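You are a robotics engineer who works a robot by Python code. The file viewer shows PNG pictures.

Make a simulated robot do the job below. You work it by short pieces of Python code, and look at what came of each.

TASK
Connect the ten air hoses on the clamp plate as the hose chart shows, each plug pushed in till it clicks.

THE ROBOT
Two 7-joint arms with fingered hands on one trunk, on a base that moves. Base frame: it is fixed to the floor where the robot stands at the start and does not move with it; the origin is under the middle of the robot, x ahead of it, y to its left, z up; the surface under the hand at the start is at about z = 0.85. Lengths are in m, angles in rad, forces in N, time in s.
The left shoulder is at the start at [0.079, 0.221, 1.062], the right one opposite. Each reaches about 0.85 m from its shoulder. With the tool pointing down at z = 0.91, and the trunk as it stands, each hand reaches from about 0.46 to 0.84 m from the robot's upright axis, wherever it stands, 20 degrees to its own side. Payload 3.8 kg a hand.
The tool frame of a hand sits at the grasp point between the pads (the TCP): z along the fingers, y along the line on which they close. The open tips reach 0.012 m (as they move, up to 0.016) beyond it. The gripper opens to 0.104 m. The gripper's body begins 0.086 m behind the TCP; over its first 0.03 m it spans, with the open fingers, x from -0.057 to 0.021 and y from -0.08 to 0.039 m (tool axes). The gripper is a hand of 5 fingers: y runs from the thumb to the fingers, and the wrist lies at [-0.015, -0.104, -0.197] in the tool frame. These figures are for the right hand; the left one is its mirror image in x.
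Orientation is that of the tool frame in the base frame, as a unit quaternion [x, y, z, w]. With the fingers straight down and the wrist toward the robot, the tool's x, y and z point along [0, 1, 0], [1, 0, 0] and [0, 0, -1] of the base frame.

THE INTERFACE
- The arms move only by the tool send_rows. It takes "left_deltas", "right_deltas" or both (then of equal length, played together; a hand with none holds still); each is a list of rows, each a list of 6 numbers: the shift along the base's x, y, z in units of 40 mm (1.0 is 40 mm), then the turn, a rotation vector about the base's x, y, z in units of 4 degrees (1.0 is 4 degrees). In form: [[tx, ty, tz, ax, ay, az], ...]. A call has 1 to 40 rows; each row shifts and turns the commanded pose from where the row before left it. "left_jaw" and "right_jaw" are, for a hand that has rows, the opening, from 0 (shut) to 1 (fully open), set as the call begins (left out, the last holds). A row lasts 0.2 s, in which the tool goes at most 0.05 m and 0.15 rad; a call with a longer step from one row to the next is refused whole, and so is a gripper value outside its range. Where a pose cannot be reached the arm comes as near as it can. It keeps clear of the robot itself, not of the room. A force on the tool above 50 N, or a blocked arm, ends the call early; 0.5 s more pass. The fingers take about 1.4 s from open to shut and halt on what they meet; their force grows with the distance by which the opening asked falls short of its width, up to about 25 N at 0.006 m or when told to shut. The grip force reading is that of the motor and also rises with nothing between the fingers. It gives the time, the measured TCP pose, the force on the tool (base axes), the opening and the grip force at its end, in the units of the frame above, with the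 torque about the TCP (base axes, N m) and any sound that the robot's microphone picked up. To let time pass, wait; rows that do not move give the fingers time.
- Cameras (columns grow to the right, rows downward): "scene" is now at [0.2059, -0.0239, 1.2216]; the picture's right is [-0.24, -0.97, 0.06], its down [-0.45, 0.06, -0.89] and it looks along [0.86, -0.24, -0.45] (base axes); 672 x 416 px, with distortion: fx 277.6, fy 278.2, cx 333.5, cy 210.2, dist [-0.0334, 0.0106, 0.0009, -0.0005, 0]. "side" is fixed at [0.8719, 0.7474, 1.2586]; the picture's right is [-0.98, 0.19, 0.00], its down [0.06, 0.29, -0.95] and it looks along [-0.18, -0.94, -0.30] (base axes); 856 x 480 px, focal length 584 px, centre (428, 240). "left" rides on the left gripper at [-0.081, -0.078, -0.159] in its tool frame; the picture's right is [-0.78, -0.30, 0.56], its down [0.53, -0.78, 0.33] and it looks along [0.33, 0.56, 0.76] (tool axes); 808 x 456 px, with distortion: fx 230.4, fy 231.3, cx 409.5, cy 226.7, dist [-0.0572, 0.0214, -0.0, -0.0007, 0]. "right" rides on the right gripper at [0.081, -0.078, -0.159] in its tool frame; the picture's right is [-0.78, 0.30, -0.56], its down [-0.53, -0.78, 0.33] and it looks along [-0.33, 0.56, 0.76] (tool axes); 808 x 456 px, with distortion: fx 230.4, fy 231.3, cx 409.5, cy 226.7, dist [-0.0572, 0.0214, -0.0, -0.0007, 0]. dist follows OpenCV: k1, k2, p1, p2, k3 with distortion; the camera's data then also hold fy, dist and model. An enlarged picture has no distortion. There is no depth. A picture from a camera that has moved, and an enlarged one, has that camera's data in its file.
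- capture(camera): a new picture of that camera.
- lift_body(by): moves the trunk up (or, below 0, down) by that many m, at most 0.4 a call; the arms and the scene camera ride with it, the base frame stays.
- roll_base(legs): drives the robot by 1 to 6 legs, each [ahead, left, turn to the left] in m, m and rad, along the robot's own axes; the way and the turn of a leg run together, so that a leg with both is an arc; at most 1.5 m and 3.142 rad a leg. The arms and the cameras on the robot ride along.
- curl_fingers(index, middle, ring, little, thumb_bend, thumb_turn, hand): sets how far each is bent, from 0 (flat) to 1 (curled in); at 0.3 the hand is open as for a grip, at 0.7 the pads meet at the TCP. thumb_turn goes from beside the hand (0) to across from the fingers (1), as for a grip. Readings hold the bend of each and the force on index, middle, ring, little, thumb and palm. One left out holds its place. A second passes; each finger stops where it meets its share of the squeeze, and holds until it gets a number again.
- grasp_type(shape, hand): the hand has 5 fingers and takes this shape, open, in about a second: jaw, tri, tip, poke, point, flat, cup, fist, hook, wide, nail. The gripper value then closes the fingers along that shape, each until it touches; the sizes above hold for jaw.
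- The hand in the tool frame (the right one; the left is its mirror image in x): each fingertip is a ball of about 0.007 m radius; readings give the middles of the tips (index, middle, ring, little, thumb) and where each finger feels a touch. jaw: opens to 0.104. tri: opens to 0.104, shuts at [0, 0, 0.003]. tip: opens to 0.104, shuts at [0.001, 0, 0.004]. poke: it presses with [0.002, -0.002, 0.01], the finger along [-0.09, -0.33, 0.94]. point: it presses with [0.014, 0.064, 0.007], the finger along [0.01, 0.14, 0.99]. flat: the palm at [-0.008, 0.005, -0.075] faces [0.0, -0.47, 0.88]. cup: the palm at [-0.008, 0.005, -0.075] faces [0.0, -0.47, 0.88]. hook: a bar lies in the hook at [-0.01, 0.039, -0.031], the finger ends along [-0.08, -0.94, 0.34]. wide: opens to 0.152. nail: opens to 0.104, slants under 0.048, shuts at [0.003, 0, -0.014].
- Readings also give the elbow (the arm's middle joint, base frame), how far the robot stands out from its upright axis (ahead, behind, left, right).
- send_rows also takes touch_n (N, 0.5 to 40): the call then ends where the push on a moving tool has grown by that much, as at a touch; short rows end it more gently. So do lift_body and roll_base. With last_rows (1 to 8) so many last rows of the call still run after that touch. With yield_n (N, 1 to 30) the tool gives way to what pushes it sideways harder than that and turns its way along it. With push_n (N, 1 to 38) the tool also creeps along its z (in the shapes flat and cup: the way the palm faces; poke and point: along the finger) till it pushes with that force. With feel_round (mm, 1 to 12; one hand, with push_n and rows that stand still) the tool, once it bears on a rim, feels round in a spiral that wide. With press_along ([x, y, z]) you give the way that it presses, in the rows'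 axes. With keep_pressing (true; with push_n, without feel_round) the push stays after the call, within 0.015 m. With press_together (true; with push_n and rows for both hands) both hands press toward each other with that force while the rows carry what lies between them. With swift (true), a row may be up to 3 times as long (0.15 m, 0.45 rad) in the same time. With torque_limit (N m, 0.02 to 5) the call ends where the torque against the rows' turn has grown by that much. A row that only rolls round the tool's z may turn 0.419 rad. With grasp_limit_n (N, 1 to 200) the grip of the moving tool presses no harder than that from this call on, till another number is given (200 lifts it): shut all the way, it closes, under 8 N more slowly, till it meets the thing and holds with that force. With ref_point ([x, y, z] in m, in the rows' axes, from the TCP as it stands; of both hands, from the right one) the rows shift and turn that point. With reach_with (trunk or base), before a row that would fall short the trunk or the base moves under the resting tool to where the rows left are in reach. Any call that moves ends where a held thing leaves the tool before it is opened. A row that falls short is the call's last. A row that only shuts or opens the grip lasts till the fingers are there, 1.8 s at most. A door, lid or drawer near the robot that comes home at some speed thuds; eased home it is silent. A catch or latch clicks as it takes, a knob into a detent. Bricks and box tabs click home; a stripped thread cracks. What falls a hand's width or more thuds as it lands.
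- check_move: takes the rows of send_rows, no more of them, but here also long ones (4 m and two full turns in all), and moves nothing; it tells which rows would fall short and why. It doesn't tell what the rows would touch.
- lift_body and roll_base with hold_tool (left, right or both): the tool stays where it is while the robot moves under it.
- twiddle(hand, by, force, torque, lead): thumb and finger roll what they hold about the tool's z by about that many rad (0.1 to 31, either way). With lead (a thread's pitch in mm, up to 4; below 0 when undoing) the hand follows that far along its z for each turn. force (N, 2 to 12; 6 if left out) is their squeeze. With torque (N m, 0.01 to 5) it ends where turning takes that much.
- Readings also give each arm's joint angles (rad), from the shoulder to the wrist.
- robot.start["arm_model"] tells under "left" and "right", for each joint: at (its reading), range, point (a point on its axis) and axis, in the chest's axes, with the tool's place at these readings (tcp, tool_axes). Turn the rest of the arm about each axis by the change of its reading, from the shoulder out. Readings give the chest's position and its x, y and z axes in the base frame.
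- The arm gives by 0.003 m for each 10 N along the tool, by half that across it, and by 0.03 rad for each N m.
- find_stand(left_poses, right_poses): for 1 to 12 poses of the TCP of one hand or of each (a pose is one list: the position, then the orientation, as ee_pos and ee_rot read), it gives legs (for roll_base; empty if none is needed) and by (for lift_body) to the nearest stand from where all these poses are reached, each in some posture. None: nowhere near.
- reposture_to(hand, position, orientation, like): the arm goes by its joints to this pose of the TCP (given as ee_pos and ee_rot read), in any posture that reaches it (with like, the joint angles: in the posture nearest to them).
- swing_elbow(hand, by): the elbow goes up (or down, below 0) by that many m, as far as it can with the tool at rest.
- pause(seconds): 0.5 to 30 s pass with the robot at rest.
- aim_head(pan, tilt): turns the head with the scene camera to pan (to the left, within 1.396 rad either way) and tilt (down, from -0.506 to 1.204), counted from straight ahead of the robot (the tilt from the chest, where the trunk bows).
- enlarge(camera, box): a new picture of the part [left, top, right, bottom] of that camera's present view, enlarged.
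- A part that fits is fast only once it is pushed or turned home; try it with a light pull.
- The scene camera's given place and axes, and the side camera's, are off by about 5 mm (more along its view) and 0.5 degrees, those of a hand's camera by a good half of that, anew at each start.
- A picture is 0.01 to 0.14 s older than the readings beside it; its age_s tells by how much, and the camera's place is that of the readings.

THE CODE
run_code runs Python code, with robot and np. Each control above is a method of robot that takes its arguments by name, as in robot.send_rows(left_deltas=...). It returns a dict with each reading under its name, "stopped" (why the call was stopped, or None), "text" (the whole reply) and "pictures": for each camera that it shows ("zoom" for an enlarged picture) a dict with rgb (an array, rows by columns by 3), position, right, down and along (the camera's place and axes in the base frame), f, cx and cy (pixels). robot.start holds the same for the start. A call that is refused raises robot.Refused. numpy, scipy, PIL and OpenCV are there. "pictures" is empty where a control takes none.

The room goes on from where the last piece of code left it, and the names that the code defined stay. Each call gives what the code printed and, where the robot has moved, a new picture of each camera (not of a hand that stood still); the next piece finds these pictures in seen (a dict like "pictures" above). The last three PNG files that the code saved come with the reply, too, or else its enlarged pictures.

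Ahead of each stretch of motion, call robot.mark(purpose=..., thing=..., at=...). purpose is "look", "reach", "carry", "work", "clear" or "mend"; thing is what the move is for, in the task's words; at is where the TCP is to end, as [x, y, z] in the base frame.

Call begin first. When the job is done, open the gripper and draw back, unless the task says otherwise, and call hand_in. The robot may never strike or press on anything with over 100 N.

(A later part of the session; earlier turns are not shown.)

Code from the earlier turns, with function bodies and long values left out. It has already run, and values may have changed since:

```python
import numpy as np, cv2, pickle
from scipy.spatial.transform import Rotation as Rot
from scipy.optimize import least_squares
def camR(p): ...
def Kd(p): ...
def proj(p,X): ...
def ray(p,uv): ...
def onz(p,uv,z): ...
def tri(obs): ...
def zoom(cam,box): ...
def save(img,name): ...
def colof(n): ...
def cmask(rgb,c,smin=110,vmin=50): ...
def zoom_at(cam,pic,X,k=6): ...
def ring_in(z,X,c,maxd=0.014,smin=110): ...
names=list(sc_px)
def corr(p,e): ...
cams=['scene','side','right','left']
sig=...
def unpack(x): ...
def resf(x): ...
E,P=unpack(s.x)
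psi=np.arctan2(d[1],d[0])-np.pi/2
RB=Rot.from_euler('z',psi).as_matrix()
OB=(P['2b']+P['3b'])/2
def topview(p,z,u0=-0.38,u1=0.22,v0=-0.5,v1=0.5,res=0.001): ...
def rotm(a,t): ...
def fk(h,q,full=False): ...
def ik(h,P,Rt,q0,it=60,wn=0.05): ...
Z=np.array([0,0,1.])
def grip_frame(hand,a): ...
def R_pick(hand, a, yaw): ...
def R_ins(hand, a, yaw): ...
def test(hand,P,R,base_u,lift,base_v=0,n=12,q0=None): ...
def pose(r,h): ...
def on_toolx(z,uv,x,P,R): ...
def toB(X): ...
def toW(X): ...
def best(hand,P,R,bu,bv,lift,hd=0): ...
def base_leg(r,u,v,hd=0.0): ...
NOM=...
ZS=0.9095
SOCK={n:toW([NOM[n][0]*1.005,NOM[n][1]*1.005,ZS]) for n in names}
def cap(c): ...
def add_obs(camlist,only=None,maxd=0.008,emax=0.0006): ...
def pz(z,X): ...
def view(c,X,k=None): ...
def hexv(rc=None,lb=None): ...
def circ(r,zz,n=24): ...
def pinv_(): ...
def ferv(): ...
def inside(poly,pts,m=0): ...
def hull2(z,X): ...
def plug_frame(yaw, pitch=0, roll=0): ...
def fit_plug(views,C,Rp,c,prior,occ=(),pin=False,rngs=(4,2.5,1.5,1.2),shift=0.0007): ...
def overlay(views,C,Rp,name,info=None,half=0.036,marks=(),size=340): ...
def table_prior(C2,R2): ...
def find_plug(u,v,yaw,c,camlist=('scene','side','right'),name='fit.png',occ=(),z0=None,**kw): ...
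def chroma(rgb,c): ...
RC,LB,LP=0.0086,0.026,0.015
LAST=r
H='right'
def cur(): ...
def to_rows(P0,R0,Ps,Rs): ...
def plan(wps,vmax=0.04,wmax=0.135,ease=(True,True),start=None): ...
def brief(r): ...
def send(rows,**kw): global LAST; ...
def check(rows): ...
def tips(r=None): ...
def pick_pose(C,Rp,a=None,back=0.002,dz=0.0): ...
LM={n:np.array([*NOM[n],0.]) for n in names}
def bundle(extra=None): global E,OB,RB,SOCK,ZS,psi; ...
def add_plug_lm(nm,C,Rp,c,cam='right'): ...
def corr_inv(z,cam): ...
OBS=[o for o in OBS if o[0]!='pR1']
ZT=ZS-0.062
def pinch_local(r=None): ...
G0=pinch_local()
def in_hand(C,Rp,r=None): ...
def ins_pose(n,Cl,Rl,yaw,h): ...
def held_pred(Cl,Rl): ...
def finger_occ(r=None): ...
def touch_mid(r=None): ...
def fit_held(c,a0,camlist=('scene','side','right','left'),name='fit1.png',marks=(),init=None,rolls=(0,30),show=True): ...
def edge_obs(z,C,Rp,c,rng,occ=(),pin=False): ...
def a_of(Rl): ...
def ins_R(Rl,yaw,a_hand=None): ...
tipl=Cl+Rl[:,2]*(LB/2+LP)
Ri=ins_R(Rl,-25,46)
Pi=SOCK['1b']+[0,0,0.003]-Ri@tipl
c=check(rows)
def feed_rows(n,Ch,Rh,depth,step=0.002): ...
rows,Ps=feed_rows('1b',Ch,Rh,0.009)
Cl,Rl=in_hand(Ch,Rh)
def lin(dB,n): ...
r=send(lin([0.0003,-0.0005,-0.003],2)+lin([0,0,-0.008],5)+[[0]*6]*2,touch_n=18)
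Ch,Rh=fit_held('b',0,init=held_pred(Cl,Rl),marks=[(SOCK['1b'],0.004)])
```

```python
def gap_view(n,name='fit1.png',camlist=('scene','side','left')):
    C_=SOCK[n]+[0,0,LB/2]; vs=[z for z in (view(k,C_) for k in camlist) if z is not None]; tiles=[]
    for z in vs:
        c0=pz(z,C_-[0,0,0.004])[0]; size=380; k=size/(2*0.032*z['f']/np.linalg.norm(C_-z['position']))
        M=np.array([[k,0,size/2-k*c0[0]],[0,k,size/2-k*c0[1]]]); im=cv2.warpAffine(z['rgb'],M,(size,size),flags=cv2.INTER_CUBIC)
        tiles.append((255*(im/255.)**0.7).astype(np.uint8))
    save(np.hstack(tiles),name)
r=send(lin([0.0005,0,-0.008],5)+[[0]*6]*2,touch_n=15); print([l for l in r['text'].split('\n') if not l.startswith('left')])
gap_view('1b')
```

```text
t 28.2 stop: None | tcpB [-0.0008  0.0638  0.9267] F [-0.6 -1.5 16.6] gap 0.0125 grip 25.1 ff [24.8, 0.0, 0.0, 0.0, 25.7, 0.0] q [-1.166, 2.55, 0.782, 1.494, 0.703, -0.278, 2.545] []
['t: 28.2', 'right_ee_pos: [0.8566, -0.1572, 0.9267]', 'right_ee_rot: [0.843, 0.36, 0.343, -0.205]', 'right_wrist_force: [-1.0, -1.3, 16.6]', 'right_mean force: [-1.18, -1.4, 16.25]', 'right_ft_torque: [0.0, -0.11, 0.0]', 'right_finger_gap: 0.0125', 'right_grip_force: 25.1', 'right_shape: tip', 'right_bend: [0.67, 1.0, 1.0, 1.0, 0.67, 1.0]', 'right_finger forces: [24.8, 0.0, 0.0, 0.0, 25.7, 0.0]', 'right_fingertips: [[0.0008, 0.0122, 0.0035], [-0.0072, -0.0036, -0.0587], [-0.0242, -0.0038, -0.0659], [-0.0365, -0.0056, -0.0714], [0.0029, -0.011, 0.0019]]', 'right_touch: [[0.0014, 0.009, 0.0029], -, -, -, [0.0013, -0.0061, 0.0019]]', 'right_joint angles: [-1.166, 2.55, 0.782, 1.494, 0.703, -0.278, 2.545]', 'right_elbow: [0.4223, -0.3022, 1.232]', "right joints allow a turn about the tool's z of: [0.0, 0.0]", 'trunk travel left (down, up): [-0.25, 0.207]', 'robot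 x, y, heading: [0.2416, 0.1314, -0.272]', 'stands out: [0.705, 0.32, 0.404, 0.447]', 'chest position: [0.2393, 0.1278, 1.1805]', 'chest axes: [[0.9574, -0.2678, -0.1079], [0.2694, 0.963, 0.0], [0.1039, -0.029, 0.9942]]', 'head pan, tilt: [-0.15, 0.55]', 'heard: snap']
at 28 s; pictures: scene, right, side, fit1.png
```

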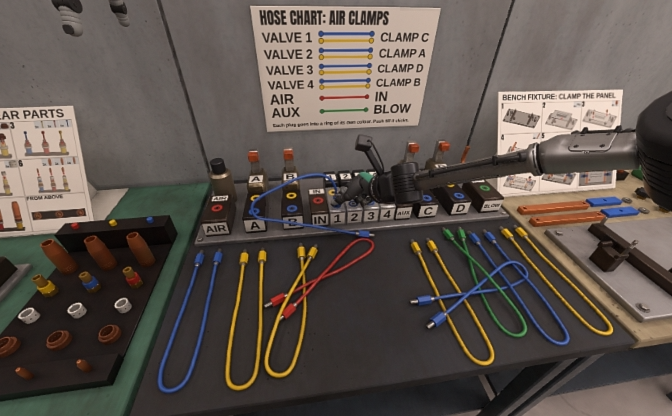

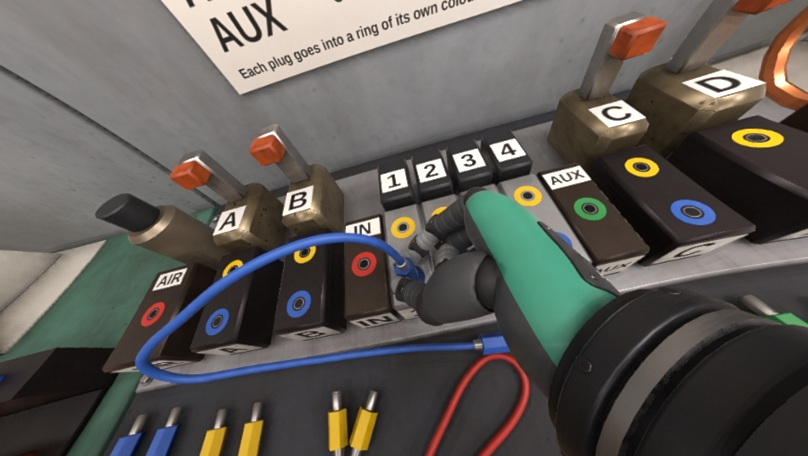

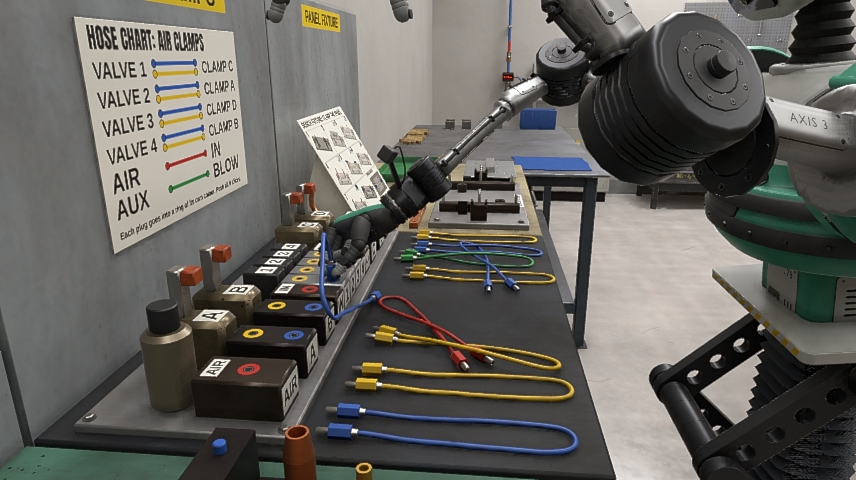

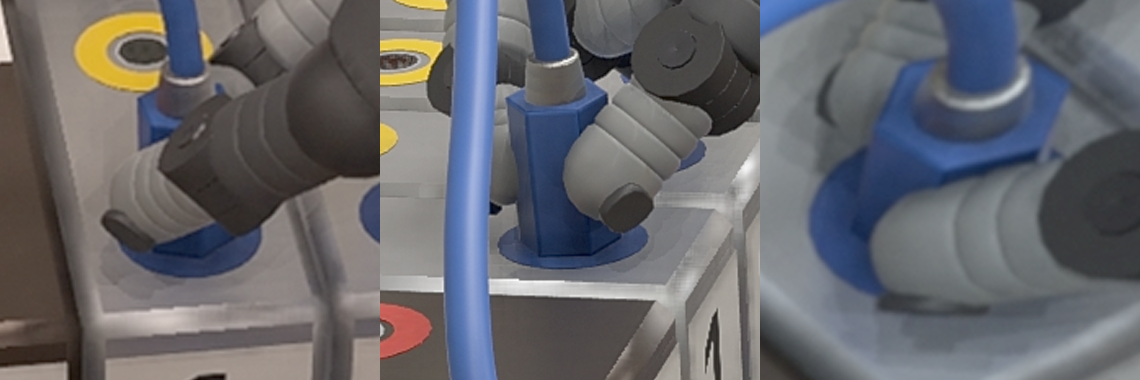

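```python
def brief(r):
    P_,R_=pose(r,H); snd=[l for l in r['text'].split('\n') if l.startswith('heard')]
    print('t',r['t'],'stop:',r['stopped'],'| tcpB',toB(P_),'F',(np.array(r.get(H+'_mean force',r[H+'_wrist_force']))@RB).round(1),'gap',r[H+'_finger_gap'],'ff',r[H+'_finger forces'],'q',np.round(r[H+'_joint angles'],2),snd)
robot.mark(purpose='work',thing='light pull on the blue plug in VALVE 1',at=(cur()[0]+[0,0,0.002]).tolist())
r=send(lin([0,0,0.0135],4)+[[0]*6]*2)
gap_view('1b')
C4,Rp4=find_plug(-0.055,-0.02,-90,'b',('scene','side','right','left'),'fit2.png',pin=True,rngs=(8,6,4,2.5,1.5,1.2))
```

```text
t 29.5 stop: None | tcpB [-0.0023  0.0661  0.9289] F [ 0.6 -1.6 -0.9] gap 0.0116 ff [23.5, 0.0, 0.0, 0.0, 22.1, 0.1] q [-1.13  2.56  0.76  1.51  0.75 -0.28  2.53] []
plug [-0.0587  0.0052  0.8588] yaw -93.9 pitch -12.1 roll 1.2 [60, 35, 61, 132] [ 0.5 -0.9 -0.9 -0.5 -0.  -0.9  0.5  2. ] 0.78
at 30 s; pictures: scene, side, fit1.png, fit2.png
```

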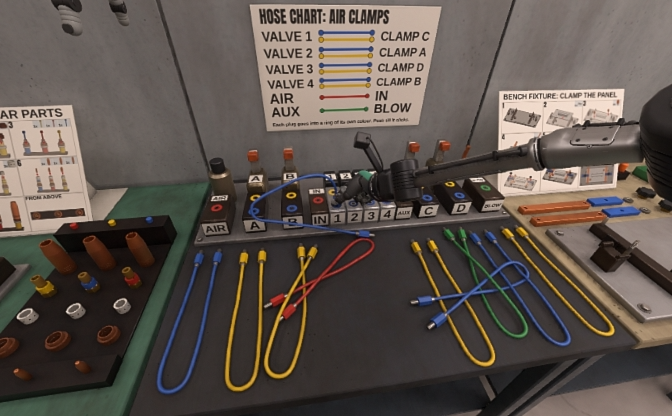

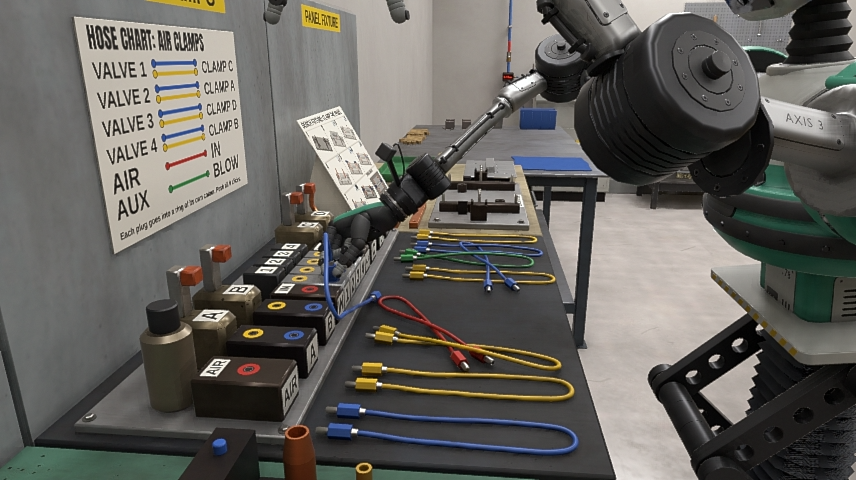

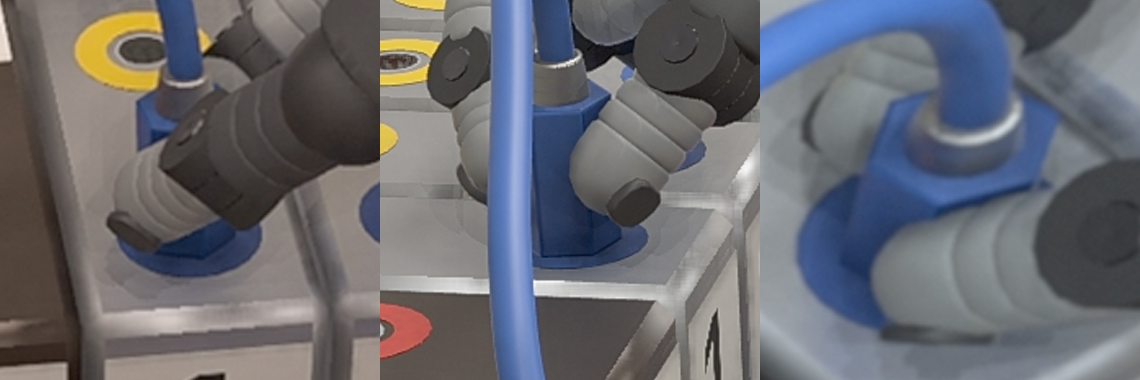

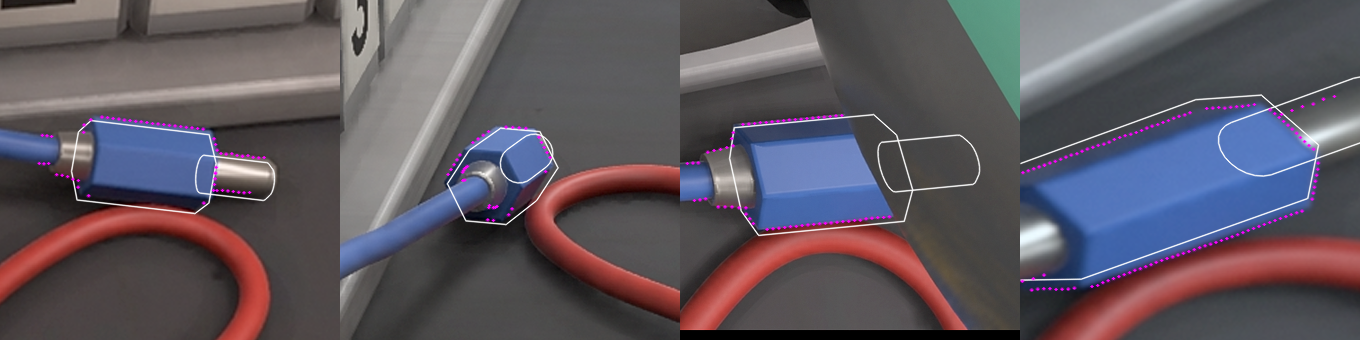

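```python
r=send(lin([0.001,-0.001,0.003],1)+[[0]*6]*2)
Pc,Rc=cur()
robot.mark(purpose='clear',thing='blue plug in VALVE 1',at=toW([-0.12,-0.01,1.05]).tolist())
r=send(lin([0,0,-0.002],1),jaw=0.30)
r=send([[0]*6])
Pc,Rc=cur()
rows,Pq,Rq=plan([(Pc-Rc[:,2]*0.03,Rc),(toW([-0.05,0.015,1.005]),None),(toW([-0.15,0.0,1.06]),Rc)],vmax=0.035); c=check(rows)
r=send(rows)
def loose_prior(C2,R2): return np.r_[(C2[2]-ZT-0.01)/0.02,R2[2,2]/0.5]
def find_plug(u,v,yaw,c,camlist=('scene','side','right','left'),name='fit.png',occ=(),z0=None,pitch=0,rolls=(0,30),**kw):
    C=toW([u,v,z0 or ZT+0.008]); views=[z for z in (view(k,C) for k in camlist) if z is not None]; b=None
    for ro in rolls:
        C_,Rp,info=fit_plug(views,C,plug_frame(psi+np.radians(yaw),np.radians(pitch),np.radians(ro)),c,loose_prior,occ=occ,pin=True,rngs=kw.get('rngs',(6,4,2.5,1.8,1.5,1.2)))
        sc_=sum(info['n'])*(1.1-info['rms'])
        if b is None or sc_>b[0]: b=(sc_,C_,Rp,info)
    _,C,Rp,info=b; overlay(views,C,Rp,name,info,half=kw.get('half',0.04),size=320); d=Rp[:,2]@RB
    x0=np.cross(Z,Rp[:,2]); x0/=np.linalg.norm(x0); ro=np.degrees(np.arctan2(Rp[:,0]@np.cross(Rp[:,2],x0),Rp[:,0]@x0))
    print('plug',toB(C),'yaw %.1f pitch %.1f roll %.1f'%(np.degrees(np.arctan2(d[1],d[0])),np.degrees(np.arcsin(d[2])),(ro+30)%60-30),info['n'],info['shift'],info['rms'])
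    return C,Rp
C4,Rp4=find_plug(-0.058,0.004,-94,'b',name='fit2.png',z0=0.861,pitch=-15)
```

```text
t 30.2 stop: None | tcpB [-0.0007  0.0656  0.9299] F [-2.1  0.8 -6.5] gap 0.0113 ff [19.6, 0.1, 0.0, 0.0, 22.3, 0.0] q [-1.12  2.57  0.74  1.51  0.77 -0.27  2.52] []
t 30.9 stop: None | tcpB [-0.0002  0.0644  0.9333] F [-1.4  1.4 -0.2] gap 0.0144 ff [0.0, 0.0, 0.1, 0.0, 0.7, 0.0] q [-1.12  2.57  0.74  1.5   0.77 -0.26  2.52] []
t 31.7 stop: None | tcpB [-0.0002  0.0652  0.9308] F [ 0.   0.2 -0.3] gap 0.0303 ff [0.0, 0.0, 0.0, 0.1, 0.0, 0.0] q [-1.13  2.57  0.74  1.5   0.76 -0.26  2.52] []
9 rows: every row is in reach
right fingertips at the last pose, as now bent (base frame): [[0.713, -0.191, 1.055], [0.667, -0.21, 1.089], [0.653, -0.221, 1.083], [0.642, -0.229, 1.079], [0.678, -0.161, 1.061]]
t 34.1 stop: None | tcpB [-0.1507 -0.0028  1.0617] F [-0.2 -0.5 -0.4] gap 0.0301 ff [0.0, 0.0, 0.0, 0.0, 0.1, 0.0] q [-0.27  2.16  0.29  2.2   1.11 -0.4   2.18] []
plug [-0.0594  0.006   0.8601] yaw -93.7 pitch -13.0 roll 0.3 [60, 35, 69, 129] [ 1.  -0.6 -1.2  0.1 -0.3 -0.6  0.3  1.3] 0.68
at 34 s; pictures: scene, right, side, fit2.png
```

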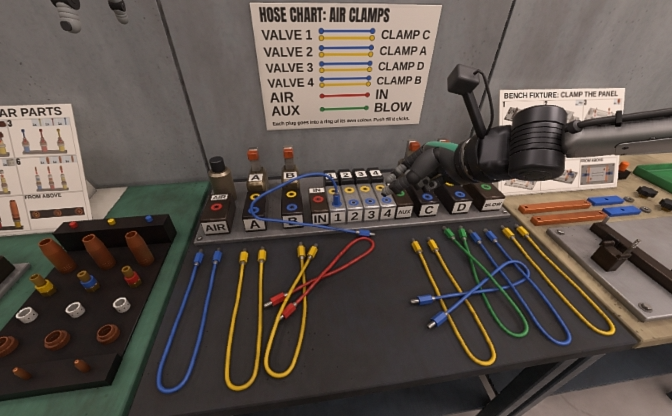

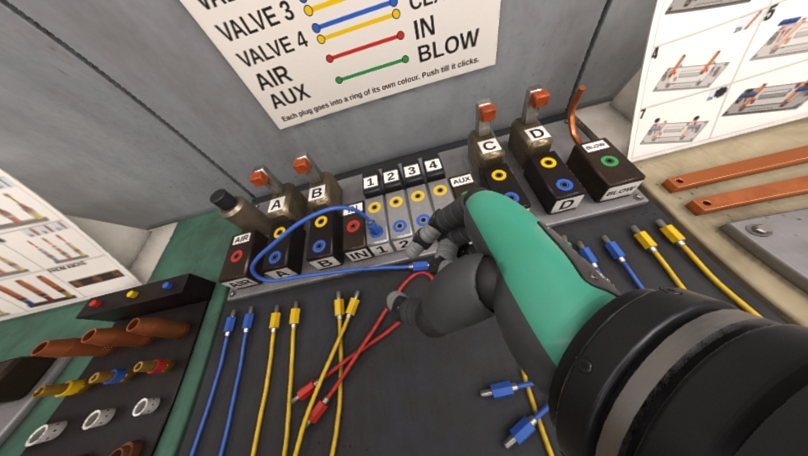

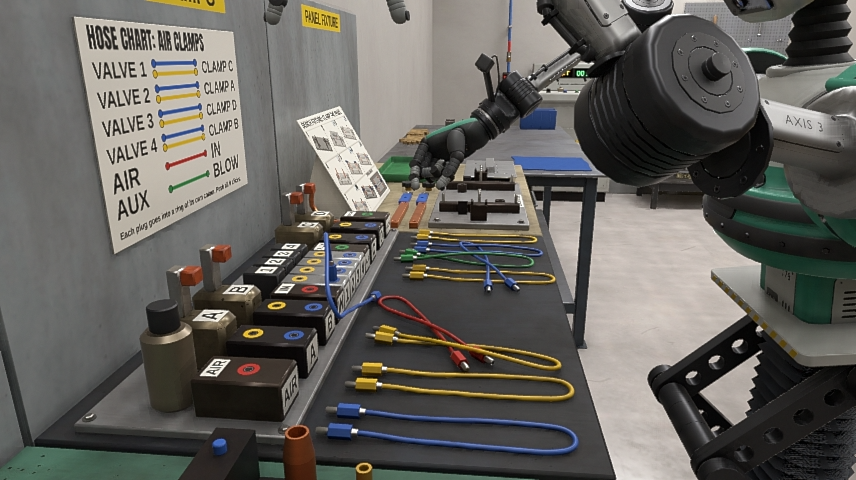

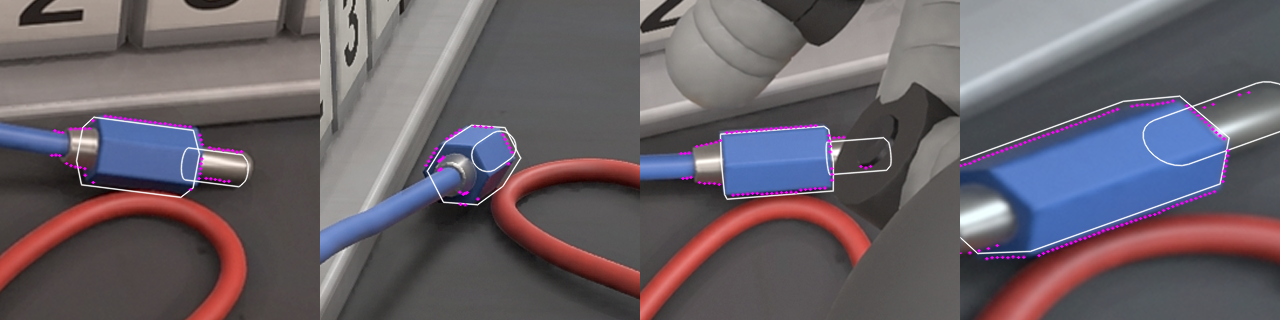

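```python
FILLED={'1b'}
def ring_check(c,only=None,verbose=True):
    pic=corr(cap(c),E[c]); out=[]
    for n in (only or names):
        if n in FILLED: continue
        X=SOCK[n]; z=zoom_at(c,pic,X,6 if c in('scene','side') or np.linalg.norm(X-pic['position'])>0.25 else 4)
        if z is None: continue
        zc=corr(z,E[c]); q=ring_in(zc,X,colof(n),0.007)
        if q is None or q[2]>0.0005 or abs(q[1]-0.0127)>0.0012: continue
        d=(q[0]-proj(zc,X)[0])/zc['f']*np.linalg.norm(X-zc['position'])*1000; out.append((n,z,q[0],d))
    if verbose: print(c,' '.join('%s(%.1f,%.1f)'%(o[0],*o[3]) for o in out))
    return out
for c in cams: ring_check(c)
save(topview(corr(cap('scene'),E['scene']),0.858),'t2.png')
```

```text
scene AIR(-0.1,-0.1) Bb(-0.1,-0.1) By(0.0,-0.0) IN(-0.0,-0.0) 2b(-0.0,0.1) 2y(-0.1,-0.1) 3b(-0.0,0.0) 3y(0.0,-0.1) 4b(-0.0,-0.0) Cb(-0.1,-0.0) Db(-0.0,-0.0) BLOW(-0.2,0.3)
side AIR(-0.0,0.0) Ab(-0.0,-0.0) Ay(0.0,0.1) Bb(0.0,-0.1) By(0.0,0.1) IN(0.0,-0.1) 1y(-0.0,0.0) 2y(-0.0,0.0) 3b(-0.0,0.0) 3y(-0.0,0.0) 4b(-0.0,-0.0) AUX(-0.3,0.2) Cb(0.1,0.0) Cy(-0.0,-0.1) Db(0.1,-0.0) Dy(0.0,-0.1)
right AIR(-3.4,-0.1) Ab(-2.7,0.2) Bb(-2.2,0.4) By(-2.3,0.2) IN(-2.0,0.5) 1y(-1.8,0.5) 2b(-1.8,0.7) 2y(-1.7,0.5) 3y(-1.7,0.6) 4y(-1.7,0.8) Cy(-1.7,1.1) Db(-2.1,1.6) Dy(-1.9,1.5) BLOW(-2.6,2.3)
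left AIR(-0.4,1.8) Ab(-0.5,2.0) Ay(-0.3,2.2) By(-0.3,2.5) 1y(-0.3,3.3) 2b(-0.4,3.4) 2y(-0.3,3.4) 3b(-0.3,3.7) 3y(-0.2,3.8) 4b(-0.2,4.1) 4y(-0.4,4.4) AUX(-0.3,4.6) Cy(-0.1,5.3)
at 34 s; pictures: t2.png
```

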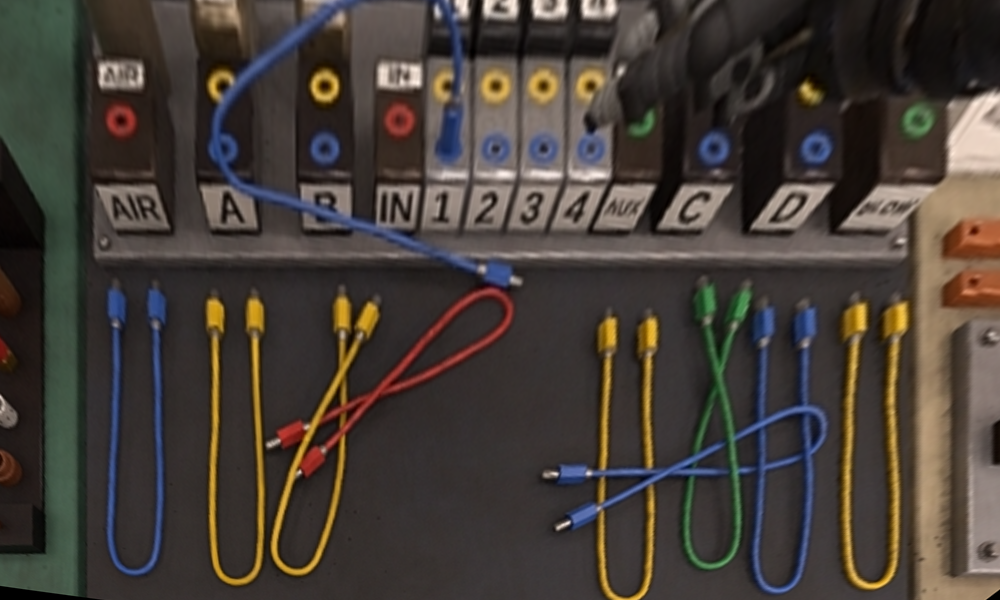

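```python
HV=[]   # hand views: (cam, list of (n,rawzoom,uv))
for c in ('right','left'):
    g={}
    for n,cc,z,uv in OBS:
        if cc==c: g.setdefault(tuple(np.round(z['position'],3)),[]).append((n,z,uv))
    HV+=[(c,v) for v in g.values()]
print([(c,len(v)) for c,v in HV])
WRIST={'right':np.array([-0.015,-0.104,-0.197]),'left':np.array([0.015,-0.104,-0.197])}
CAMT={'right':(np.array([0.082,-0.0777,-0.1571]),np.array([[-0.7749,-0.535,-0.3367],[0.2946,-0.7769,0.5565],[-0.5592,0.3321,0.7596]])),'left':(np.array([-0.0819,-0.0783,-0.1592]),np.array([[-0.7765,0.5351,0.3326],[-0.2969,-0.7764,0.5559],[0.5557,0.333,0.7618]]))}
def play(c,w):
    """camera-frame error from a small turn w[3:] about the wrist and a shift w[:3]"""
    wc=(WRIST[c]-CAMT[c][0])@CAMT[c][1]; return np.r_[w[:3]-np.cross(w[3:],wc),w[3:]]
WS=np.array([.0008]*3+[.004]*3)
def reproj(z,e,X,uv):
    Xc=((X-z['position'])@camR(z)-e[:3])@Rot.from_rotvec(e[3:]).as_matrix()
    return np.array([z['f']*Xc[0]/Xc[2]+z['cx']-uv[0],z.get('fy',z['f'])*Xc[1]/Xc[2]+z['cy']-uv[1]])
def bundle2():
    global E,SOCK,OB,RB,psi,ZS
    fixed=[o for o in OBS if o[1] in('scene','side')]; nv=len(HV)
    pre=lambda L:[(n,z['position'],camR(z),z['f'],z.get('fy',z['f']),z['cx'],z['cy'],uv) for n,z,uv in L]
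    groups=[(c,pre([(n,z,uv) for n,cc,z,uv in fixed if cc==c]),None) for c in('scene','side')]+[(c,pre(v),i) for i,(c,v) in enumerate(HV)]
    def rf(x):
        E_={c:x[6*i:6*i+6] for i,c in enumerate(cams)}; Rb=Rot.from_euler('z',x[27]).as_matrix(); r=[]
        for c,L,i in groups:
            e=E_[c] if i is None else E_[c]+play(c,x[28+6*i:34+6*i]); Re=Rot.from_rotvec(e[3:]).as_matrix()
            for n,p,R,f,fy,cx,cy,uv in L:
                Xc=((x[24:27]+Rb@LM[n]-p)@R-e[:3])@Re; w=1/np.hypot(0.5,(0.0004 if n[0]=='p' else 0.00007)*f/Xc[2])
                r+=[w*(f*Xc[0]/Xc[2]+cx-uv[0]),w*(fy*Xc[1]/Xc[2]+cy-uv[1])]
            if i is not None: r+=list(x[28+6*i:34+6*i]/WS)
        for c in cams: r+=list(E_[c]/sig[c])
        return np.array(r)
    x0=np.r_[np.concatenate([E[c] for c in cams]),OB[:2],ZS,psi,np.zeros(6*nv)]
    s=least_squares(rf,x0,x_scale=0.001,loss='soft_l1',f_scale=2); x=s.x
    E={c:x[6*i:6*i+6] for i,c in enumerate(cams)}; psi=x[27]; RB=Rot.from_euler('z',psi).as_matrix(); OB=np.r_[x[24:26],0]; ZS=x[26]
    SOCK={n:x[24:27]+RB@LM[n] for n in LM}; cov=np.linalg.inv(s.jac.T@s.jac)
    print('rms',np.std(s.fun),'OB',OB,'ZS',ZS,'psi',np.degrees(psi),'sd',np.sqrt(np.diag(cov))[24:28])
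    for c in cams: print(c,E[c])
    for i,(c,v) in enumerate(HV): print(c,len(v),x[28+6*i:34+6*i])
VC={}
def hand_err(c,store=True):
    key=(c,LAST['t'])
    if key not in VC:
        ob=[(n,{k:v for k,v in z.items() if k!='rgb'},uv) for n,z,uv,d in ring_check(c,verbose=False)]
        if len(ob)<2: VC[key]=(np.zeros(6),0,0)
        else:
            f=lambda w:np.r_[np.concatenate([reproj(z,E[c]+play(c,w),SOCK[n],uv)/0.8 for n,z,uv in ob]),w/WS]
            s=least_squares(f,np.zeros(6),x_scale=.001,loss='soft_l1',f_scale=2); VC[key]=(s.x,len(ob),np.std(s.fun))
            if store and c=='right' and len(ob)>3: HV.append((c,ob))
    return VC[key]
def Eof(c): return E[c]+play(c,hand_err(c)[0]) if c in('right','left') else E[c]
def view(c,X,k=None):
    e=Eof(c); pic=corr(cap(c),e); d=np.linalg.norm(X-pic['position'])
    if (X-pic['position'])@pic['along']<0.02: return None
    if k is None: k=6 if (c in('scene','side') or d>0.22) else 5
    z=zoom_at(c,pic,X,k)
    if z is None: return None
    z=corr(z,e); z['R']=camR(z); z['cam']=c; return z
print(hand_err('right')); HV.append(('left',[(n,{k:v for k,v in z.items() if k!='rgb'},uv) for n,z,uv,d in ring_check('left',verbose=False)]))
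bundle2(); VC={}; HVn=len(HV); hand_err('right',store=False); ZT=ZS-0.062
C4,Rp4=find_plug(-0.058,0.004,-94,'b',name='fit2.png',z0=0.861,pitch=-15)
```

```text
[('right', 17), ('right', 18), ('right', 5), ('right', 9), ('left', 15), ('left', 16)]
(array([ 0.0009, -0.0006,  0.0001,  0.0006,  0.0022, -0.0024]), 14, np.float64(0.36723890827339706))
rms 0.3672386834214396 OB [ 0.8409 -0.2182  0.    ] ZS 0.9107761411819322 psi -16.30152368452727 sd [0.0006 0.0007 0.0009 0.0012]
scene [-0.0005  0.0023 -0.0028 -0.0074  0.      0.0067]
side [ 0.0004 -0.0004  0.0034 -0.0028 -0.0012 -0.0007]
right [-0.0009 -0.0037  0.0041 -0.0037 -0.0014  0.0039]
left [-0.0002  0.0001 -0.005  -0.004  -0.0017 -0.0026]
right 17 [ 0.0004  0.0004 -0.0008  0.0008 -0.0006  0.0011]
right 18 [-0.0005 -0.0004 -0.     -0.0003 -0.002   0.0014]
right 5 [ 0.0001  0.0002  0.0004 -0.0027  0.0015  0.0007]
right 9 [-0.0005 -0.0001  0.0002 -0.0014 -0.0008  0.0015]
left 15 [ 0.0003 -0.     -0.0001 -0.0022 -0.0013  0.0001]
left 16 [-0.0006  0.0003 -0.     -0.0011  0.0002 -0.0002]
right 14 [ 0.0004 -0.0005  0.0002 -0.0001  0.0008 -0.0004]
left 13 [ 0.0002 -0.0003 -0.     -0.0002 -0.0002 -0.0025]
plug [-0.0578  0.0043  0.8589] yaw -93.4 pitch -13.1 roll 0.9 [60, 36, 69, 132] [ 0.1 -0.1 -0.1 -0.   0.1  0.1 -0.1  0.1] 0.56
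at 34 s; pictures: fit2.png
```

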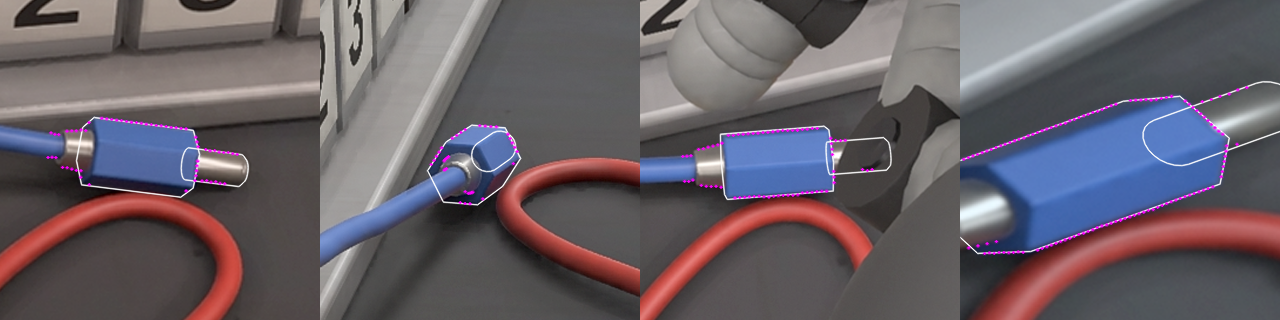

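```python
BOX={'plate':([-0.04,-0.402,ZT],[0.2,0.402,ZT+0.012])}
for nm,v,hw in [('AIR',.352,.025),('A',.262,.022),('B',.172,.022),('valves',0,.126),('C',-.172,.022),('D',-.262,.022),('BLOW',-.352,.025)]:
    BOX[nm]=([-0.025,v-hw,ZT],[0.078,v+hw,ZS])
BOX['sol']=([0.088,-0.081,ZT],[0.135,0.081,0.924])
for nm,v in [('A',.262),('B',.172),('C',-.172),('D',-.262)]:
    BOX['body'+nm]=([0.088,v-0.026,ZT],[0.155,v+0.026,0.935]); BOX['arm'+nm]=([0.135,v-0.01,ZT],[0.16,v+0.01,0.998]); BOX['pad'+nm]=([0.115,v-0.011,0.978],[0.14,v+0.011,0.998])
BOX['reg']=([0.095,.327,ZT],[0.147,.377,0.987]); BOX['noz']=([0.07,-.36,ZT],[0.13,-.344,0.99])
def draw_boxes(z,keys,name):
    im=np.ascontiguousarray(z['rgb'].copy())
    for k in keys:
        lo,hi=np.array(BOX[k]); V=np.array([[(lo,hi)[i][0],(lo,hi)[j][1],(lo,hi)[l][2]] for i in(0,1) for j in(0,1) for l in(0,1)]); uv=proj(z,toW(V))
        for a in range(8):
            for b in (1,2,4):
                if not a&b: cv2.line(im,tuple((uv[a]*16).astype(int).tolist()),tuple((uv[a|b]*16).astype(int).tolist()),(0,255,255),1,cv2.LINE_AA,4)
    save(im,name)
draw_boxes(corr(zoom('side',[60,190,470,450]),E['side']),BOX,'b1.png')
draw_boxes(corr(zoom('scene',[190,130,390,254]),E['scene']),BOX,'b2.png')
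```

```text
at 34 s; pictures: b1.png, b2.png
```

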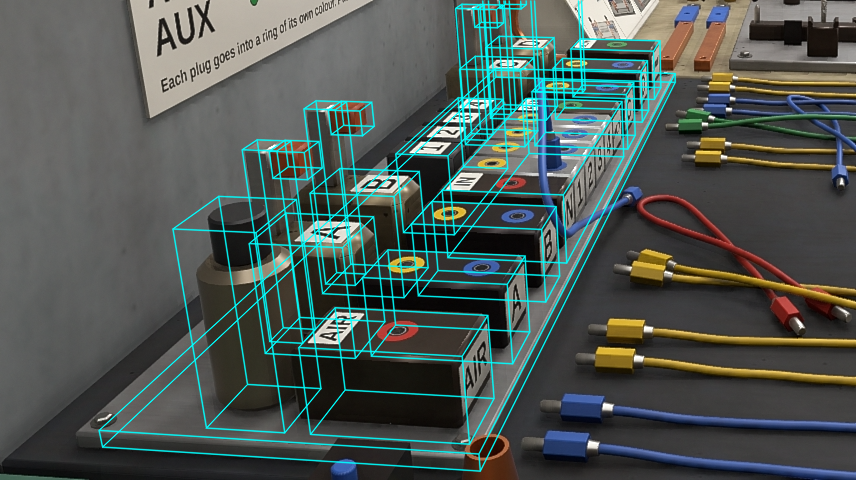

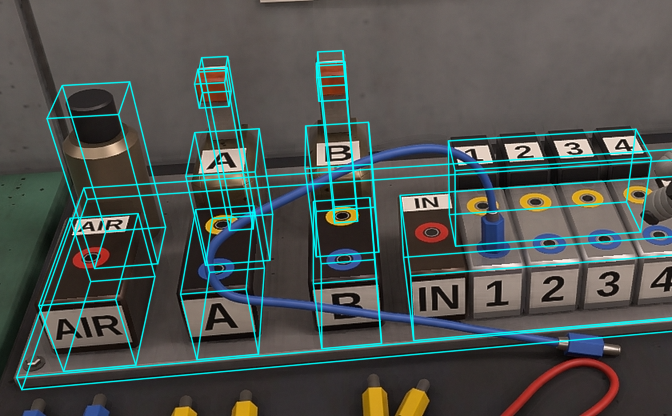

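```python
BOX['plate']=([-0.038,-0.402,ZT],[0.215,0.402,ZT+0.012]); BOX['wall']=([0.25,-1,0.8],[0.3,1,2])
def hand_spheres(gap=0.03,hand=None):
    hand=hand or H; y=gap/2+0.007; k=(y-0.022)
    ch=[('idx',[(0.0003,y,0.004,.0075),(0.002,0.028+k*.75,-0.012,.009),(0.006,0.034+k*.4,-0.035,.0095),(0.012,0.036,-0.082,.012)]),
    ('mid',[(-0.009,-0.004,-0.047,.007),(-0.009,0.007,-0.034,.008),(-0.009,0.033,-0.030,.0095),(-0.009,0.037,-0.082,.011)]),
    ('ring',[(-0.025,-0.007,-0.055,.007),(-0.026,0.0,-0.038,.008),(-0.027,0.024,-0.035,.009),(-0.027,0.03,-0.081,.011)]),
    ('lit',[(-0.036,-0.008,-0.061,.007),(-0.042,0.0,-0.047,.007),(-0.047,0.018,-0.044,.008),(-0.047,0.021,-0.082,.010)]),
    ('th',[(0,-y-0.001,0.003,.0078),(0.002,-0.029-k*.75,-0.018,.011),(0.004,-0.032-k*.4,-0.051,.013),(0.006,-0.03,-0.078,.018)]),
    ('palm',[(0,0.015,-0.1,.022),(-0.005,-0.03,-0.12,.028)]),('palm',[(-0.038,0.008,-0.1,.02),(-0.03,-0.03,-0.12,.028)]),
    ('wrist',[(-0.015,-0.06,-0.139,.036),(-0.015,-0.104,-0.197,.042)]),('cam',[(0.02,-0.09,-0.175,.01),(0.085,-0.084,-0.168,.022)])]
    S=[];N=[]
    for nm,c in ch:
        c=np.array(c)
        for i in range(len(c)-1):
            for s in np.linspace(0,1,4)[:-1]: S.append(c[i]+s*(c[i+1]-c[i])); N.append(nm+str(i) if s or i else nm+'T')
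        S.append(c[-1]); N.append(nm+'E')
    S=np.array(S)
    if hand=='left': S[:,0]*=-1
    return S,N
def clearance(P_,R_,gap=0.03,skip=(),top=4,table=True):
    S,N=hand_spheres(gap); X=toB(P_+S[:,:3]@R_.T); out=[]
    B=dict(BOX)
    for n in FILLED:
        if n not in skip: B['plug'+n]=([NOM[n][0]-.008,NOM[n][1]-.008,ZS],[NOM[n][0]+.008,NOM[n][1]+.008,ZS+0.034])
    if table: B['table']=([-0.4,-2,0.5],[0.3,2,ZT])
    for k,(lo,hi) in B.items():
        q=np.maximum(np.array(lo)-X,X-np.array(hi)); d=np.linalg.norm(np.maximum(q,0),axis=1)+np.minimum(q.max(1),0)-S[:,3]
        if k=='table':
            for grp in ('T',):
                m=np.array([n.endswith('T') and n[:2] in('id','th') for n in N]); i=np.argmin(np.where(m,d,9)); out.append((round(float(d[i]),4),k,N[i])); d=np.where(np.array([n[:3] in('idx','thT','th0') for n in N]),9,d)
        i=np.argmin(d); out.append((round(float(d[i]),4),k,N[i]))
    return sorted(out)[:top]
def grasp_pose(C,Rp,a,phi,back=0.002,hand=None):
    hand=hand or H; s=1 if hand=='right' else -1; d=Rp[:,2]; e2=s*np.cross(Z,d); e2/=np.linalg.norm(e2)
    e2=rotm(d,s*np.radians(phi))@e2     # phi>0 lifts the finger side
    R_=np.c_[np.cross(e2,d),e2,d]@grip_frame(hand,np.radians(a)).T
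    g=G0*[s,1,1]; return C-back*d-R_@g,R_
G0=np.array([0.0003,0,0.0035])
def chest(r=None):
    r=r or LAST; return np.array(r['chest position']),np.array(r['chest axes']).T
def ikw(P_,R_,q0,hand=None,**kw):
    c,C_=chest(); return ik(hand or H,C_.T@(P_-c),C_.T@R_,q0,**kw)
for a in (36,42,50,60):
  for phi in (0,10,20,30):
    Pg,Rg=grasp_pose(C4,Rp4,a,phi,0.004); Pg=Pg+[0,0,0.001]
    q,e,mg=ikw(Pg,Rg,[1.1,0.6,-1.1,1.5,0.3,-1.2,0.5])
    print(a,phi,clearance(Pg,Rg,0.026),'cam z %.3f'%(Pg+Rg@CAMT[H][0])[2],q.round(2),round(e,3))
```

```text
36 0 [(-0.0147, 'valves', 'idx2'), (-0.0079, 'plate', 'idxT'), (-0.0022, 'plug1b', 'idxE'), (0.0041, 'table', 'idxT')] cam z 0.929 [ 1.13  0.28 -1.21  1.28  0.09 -1.67  0.66] 0.0
36 10 [(-0.0093, 'valves', 'idx2'), (-0.0045, 'plate', 'idxT'), (0.0012, 'table', 'thT'), (0.0055, 'plug1b', 'idxE')] cam z 0.915 [ 1.01  0.27 -1.11  1.34 -0.17 -1.67  0.73] 0.0
36 20 [(-0.0035, 'valves', 'idx2'), (-0.0023, 'table', 'thT'), (-0.0011, 'plate', 'idxT'), (0.0063, 'table', 'th1')] cam z 0.901 [ 0.88  0.23 -1.02  1.36 -0.44 -1.64  0.81] 0.0
36 30 [(-0.0055, 'table', 'thT'), (0.0013, 'table', 'th1'), (0.0018, 'valves', 'idx2'), (0.0022, 'plate', 'idxT')] cam z 0.887 [ 0.79  0.18 -0.96  1.35 -0.68 -1.61  0.91] 0.0
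42 0 [(-0.0141, 'valves', 'idx2'), (-0.0079, 'plate', 'idxT'), (-0.0019, 'plug1b', 'idxE'), (0.0041, 'table', 'idxT')] cam z 0.946 [ 1.14  0.34 -1.2   1.34  0.18 -1.63  0.71] 0.0
42 10 [(-0.0082, 'valves', 'idx2'), (-0.0045, 'plate', 'idxT'), (0.0012, 'table', 'thT'), (0.0072, 'plug1b', 'idxE')] cam z 0.932 [ 1.01  0.33 -1.11  1.42 -0.08 -1.63  0.78] 0.0
42 20 [(-0.0023, 'table', 'thT'), (-0.0022, 'valves', 'idx2'), (-0.0012, 'plate', 'idxT'), (0.0077, 'table', 'th1')] cam z 0.917 [ 0.87  0.29 -1.01  1.45 -0.36 -1.6   0.85] 0.0
42 30 [(-0.0055, 'table', 'thT'), (0.0021, 'plate', 'idxT'), (0.0026, 'table', 'th1'), (0.0037, 'valves', 'idx2')] cam z 0.902 [ 0.76  0.25 -0.94  1.45 -0.62 -1.56  0.94] 0.0
50 0 [(-0.0137, 'valves', 'idx2'), (-0.0079, 'plate', 'idxT'), (-0.0013, 'plug1b', 'idxE'), (0.004, 'table', 'idxT')] cam z 0.967 [ 1.14  0.42 -1.18  1.41  0.29 -1.56  0.77] 0.0
50 10 [(-0.0068, 'valves', 'idx2'), (-0.0046, 'plate', 'idxT'), (0.0012, 'table', 'thT'), (0.0094, 'plug1b', 'idxE')] cam z 0.953 [ 1.01  0.42 -1.09  1.5   0.03 -1.56  0.85] 0.0
50 20 [(-0.0023, 'table', 'thT'), (-0.0012, 'plate', 'idxT'), (-0.0005, 'valves', 'idx2'), (0.0093, 'table', 'th1')] cam z 0.937 [ 0.86  0.38 -1.    1.55 -0.25 -1.53  0.91] 0.0
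50 30 [(-0.0055, 'table', 'thT'), (0.0021, 'plate', 'idxT'), (0.004, 'table', 'th1'), (0.0057, 'valves', 'idx1')] cam z 0.920 [ 0.73  0.33 -0.92  1.56 -0.53 -1.48  0.99] 0.0
60 0 [(-0.0111, 'valves', 'idx2'), (-0.0079, 'plate', 'idxT'), (0.004, 'table', 'idxT'), (0.0053, 'plug1b', 'idxE')] cam z 0.991 [ 1.12  0.51 -1.13  1.48  0.4  -1.46  0.83] 0.0
60 10 [(-0.0052, 'valves', 'idx2'), (-0.0046, 'plate', 'idxT'), (0.0012, 'table', 'thT'), (0.0154, 'plug1b', 'idxE')] cam z 0.976 [ 0.99  0.51 -1.05  1.59  0.15 -1.45  0.92] 0.0
60 20 [(-0.0023, 'table', 'thT'), (-0.0012, 'plate', 'idxT'), (0.0015, 'valves', 'idx2'), (0.0109, 'table', 'th1')] cam z 0.959 [ 0.84  0.49 -0.97  1.66 -0.13 -1.42  0.99] 0.0
60 30 [(-0.0055, 'table', 'thT'), (0.0021, 'plate', 'idxT'), (0.0054, 'table', 'th1'), (0.0067, 'valves', 'idx1')] cam z 0.940 [ 0.7   0.44 -0.9   1.68 -0.41 -1.37  1.07] 0.0
at 34 s; pictures: none, as the robot has not moved
```

```python
Pg,Rg=grasp_pose(C4,Rp4,44,27,0.005); Pg=Pg+[0,0,0.0028]
print(clearance(Pg,Rg,0.022,top=6)); dh=Rp4[:,2]*[1,1,0]; dh/=np.linalg.norm(dh)
print(clearance(Pg-0.026*dh+[0,0,0.002],Rg,0.022,top=6))
Ph=Pg-0.03*dh+RB@[-0.05,0,0.11]
qn=np.array(LAST['right_joint angles']); q,e,mg=ikw(Ph,Rg,[0.9,0.4,-1.0,1.6,-0.4,-1.5,0.9]); print(q,e,mg)
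c_,C_=chest()
for s in np.linspace(0,1,9):
    p,R_,pts,_=fk(H,qn+s*(q-qn),True); print(round(s,2),toB(c_+C_@p),'elbow',toB(c_+C_@pts[3]),clearance(c_+C_@p,C_@R_,top=1))
rows,Pq,Rq=plan([(Ph,Rg)]); c=check(rows)
```

```text
[(-0.0017, 'table', 'thT'), (0.0027, 'plate', 'idxT'), (0.0031, 'valves', 'idx2'), (0.0072, 'table', 'th1'), (0.0238, 'plug1b', 'idx2'), (0.0818, 'B', 'palmT')]
[(0.0003, 'table', 'thT'), (0.0015, 'valves', 'idx2'), (0.0043, 'plate', 'idxT'), (0.0092, 'table', 'th1'), (0.019, 'plug1b', 'idx2'), (0.0591, 'B', 'idxE')]
[ 0.7065  0.1258 -0.7578  1.7847 -0.7034 -1.7488  0.5522] 2.8589353263806284e-16 0.2583543849595007
0.0 [-0.1521 -0.0034  1.0602] elbow [-0.5368 -0.2931  1.3218] [(0.1702, 'plug1b', 'idxT')]
0.12 [-0.124  -0.11    1.0555] elbow [-0.5716 -0.3299  1.2647] [(0.1569, 'valves', 'idxT')]
0.25 [-0.1151 -0.1938  1.0258] elbow [-0.5927 -0.3471  1.1952] [(0.1304, 'C', 'idxT')]
0.38 [-0.1144 -0.241   0.9786] elbow [-0.5967 -0.3434  1.1211] [(0.0938, 'D', 'idxT')]
0.5 [-0.1124 -0.2453  0.9287] elbow [-0.5835 -0.319   1.0513] [(0.0604, 'table', 'thT')]
0.62 [-0.1054 -0.209   0.8933] elbow [-0.5557 -0.2759  0.9938] [(0.0247, 'table', 'thT')]
0.75 [-0.0959 -0.141   0.8861] elbow [-0.5188 -0.2171  0.9549] [(0.0175, 'table', 'thT')]
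0.88 [-0.0925 -0.0535  0.9141] elbow [-0.4801 -0.1471  0.9383] [(0.0406, 'valves', 'idxT')]
1.0 [-0.1068  0.0409  0.9756] elbow [-0.4472 -0.0709  0.9445] [(0.0813, 'plug1b', 'idxT')]
13 rows: right hand would fall short: row 10, 11, 12, 13 (row 10: joint 1, 2 at its end (1 is at the shoulder); short by 0.006 m and 0.07 rad; another posture of the arm reaches the last pose; with reach_with the robot looks for a place from which the rows are in reach)
right fingertips at the last pose, as now bent (base frame): [[0.769, -0.16, 0.982], [0.736, -0.123, 1.013], [0.723, -0.127, 1.026], [0.716, -0.13, 1.035], [0.731, -0.141, 0.962]]
at 34 s; pictures: scene, side
```

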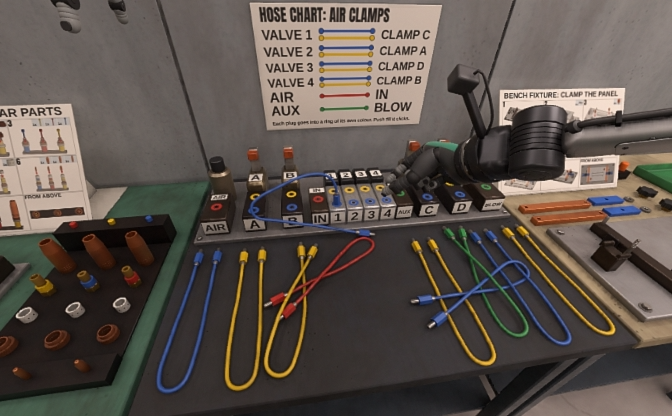

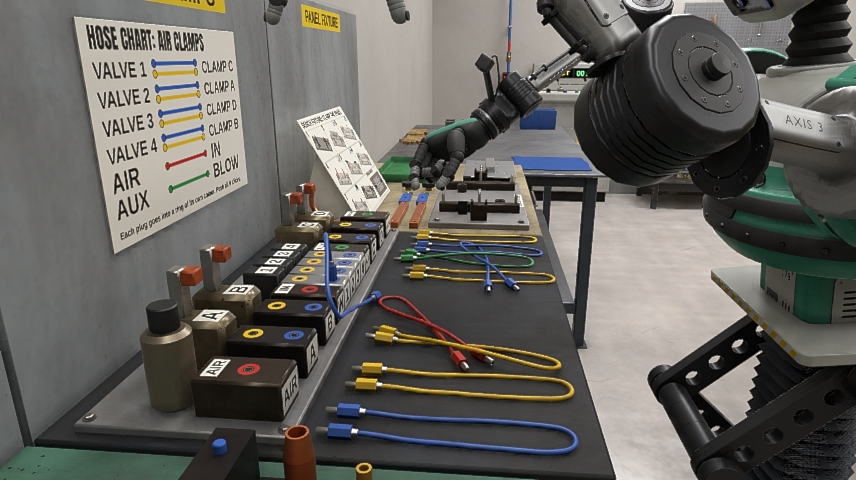

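```python
robot.mark(purpose='reach',thing='blue hose plug for CLAMP C',at=Pg.tolist())
LAST=robot.swing_elbow(hand='right',by=-0.22); brief(LAST); print(toB(LAST['right_elbow']))
P1=Pg-0.028*dh+RB@[-0.012,0,0.035]
rows,Pq,Rq=plan([(Ph,None),(P1,Rg)],vmax=0.035); c=check(rows)
```

```text
t 36.0 stop: None | tcpB [-0.151  -0.0034  1.0608] F [ 1.1 -0.2 -0.4] gap 0.0301 ff [0.0, 0.1, 0.1, 0.0, 0.1, 0.0] q [-1.12  1.8   1.3   2.2   1.12 -0.79  1.84] []
[-0.5351 -0.334   1.2003]
13 rows: right hand would fall short: row 9, 10, 11, 12, 13 (row 9: joint 1, 2 at its end (1 is at the shoulder); short by 0.016 m and 0.122 rad; another posture of the arm reaches the last pose; with reach_with the robot looks for a place from which the rows are in reach)
right fingertips at the last pose, as now bent (base frame): [[0.804, -0.173, 0.907], [0.771, -0.136, 0.939], [0.759, -0.14, 0.952], [0.751, -0.143, 0.961], [0.766, -0.154, 0.887]]
at 36 s; pictures: scene, side
```

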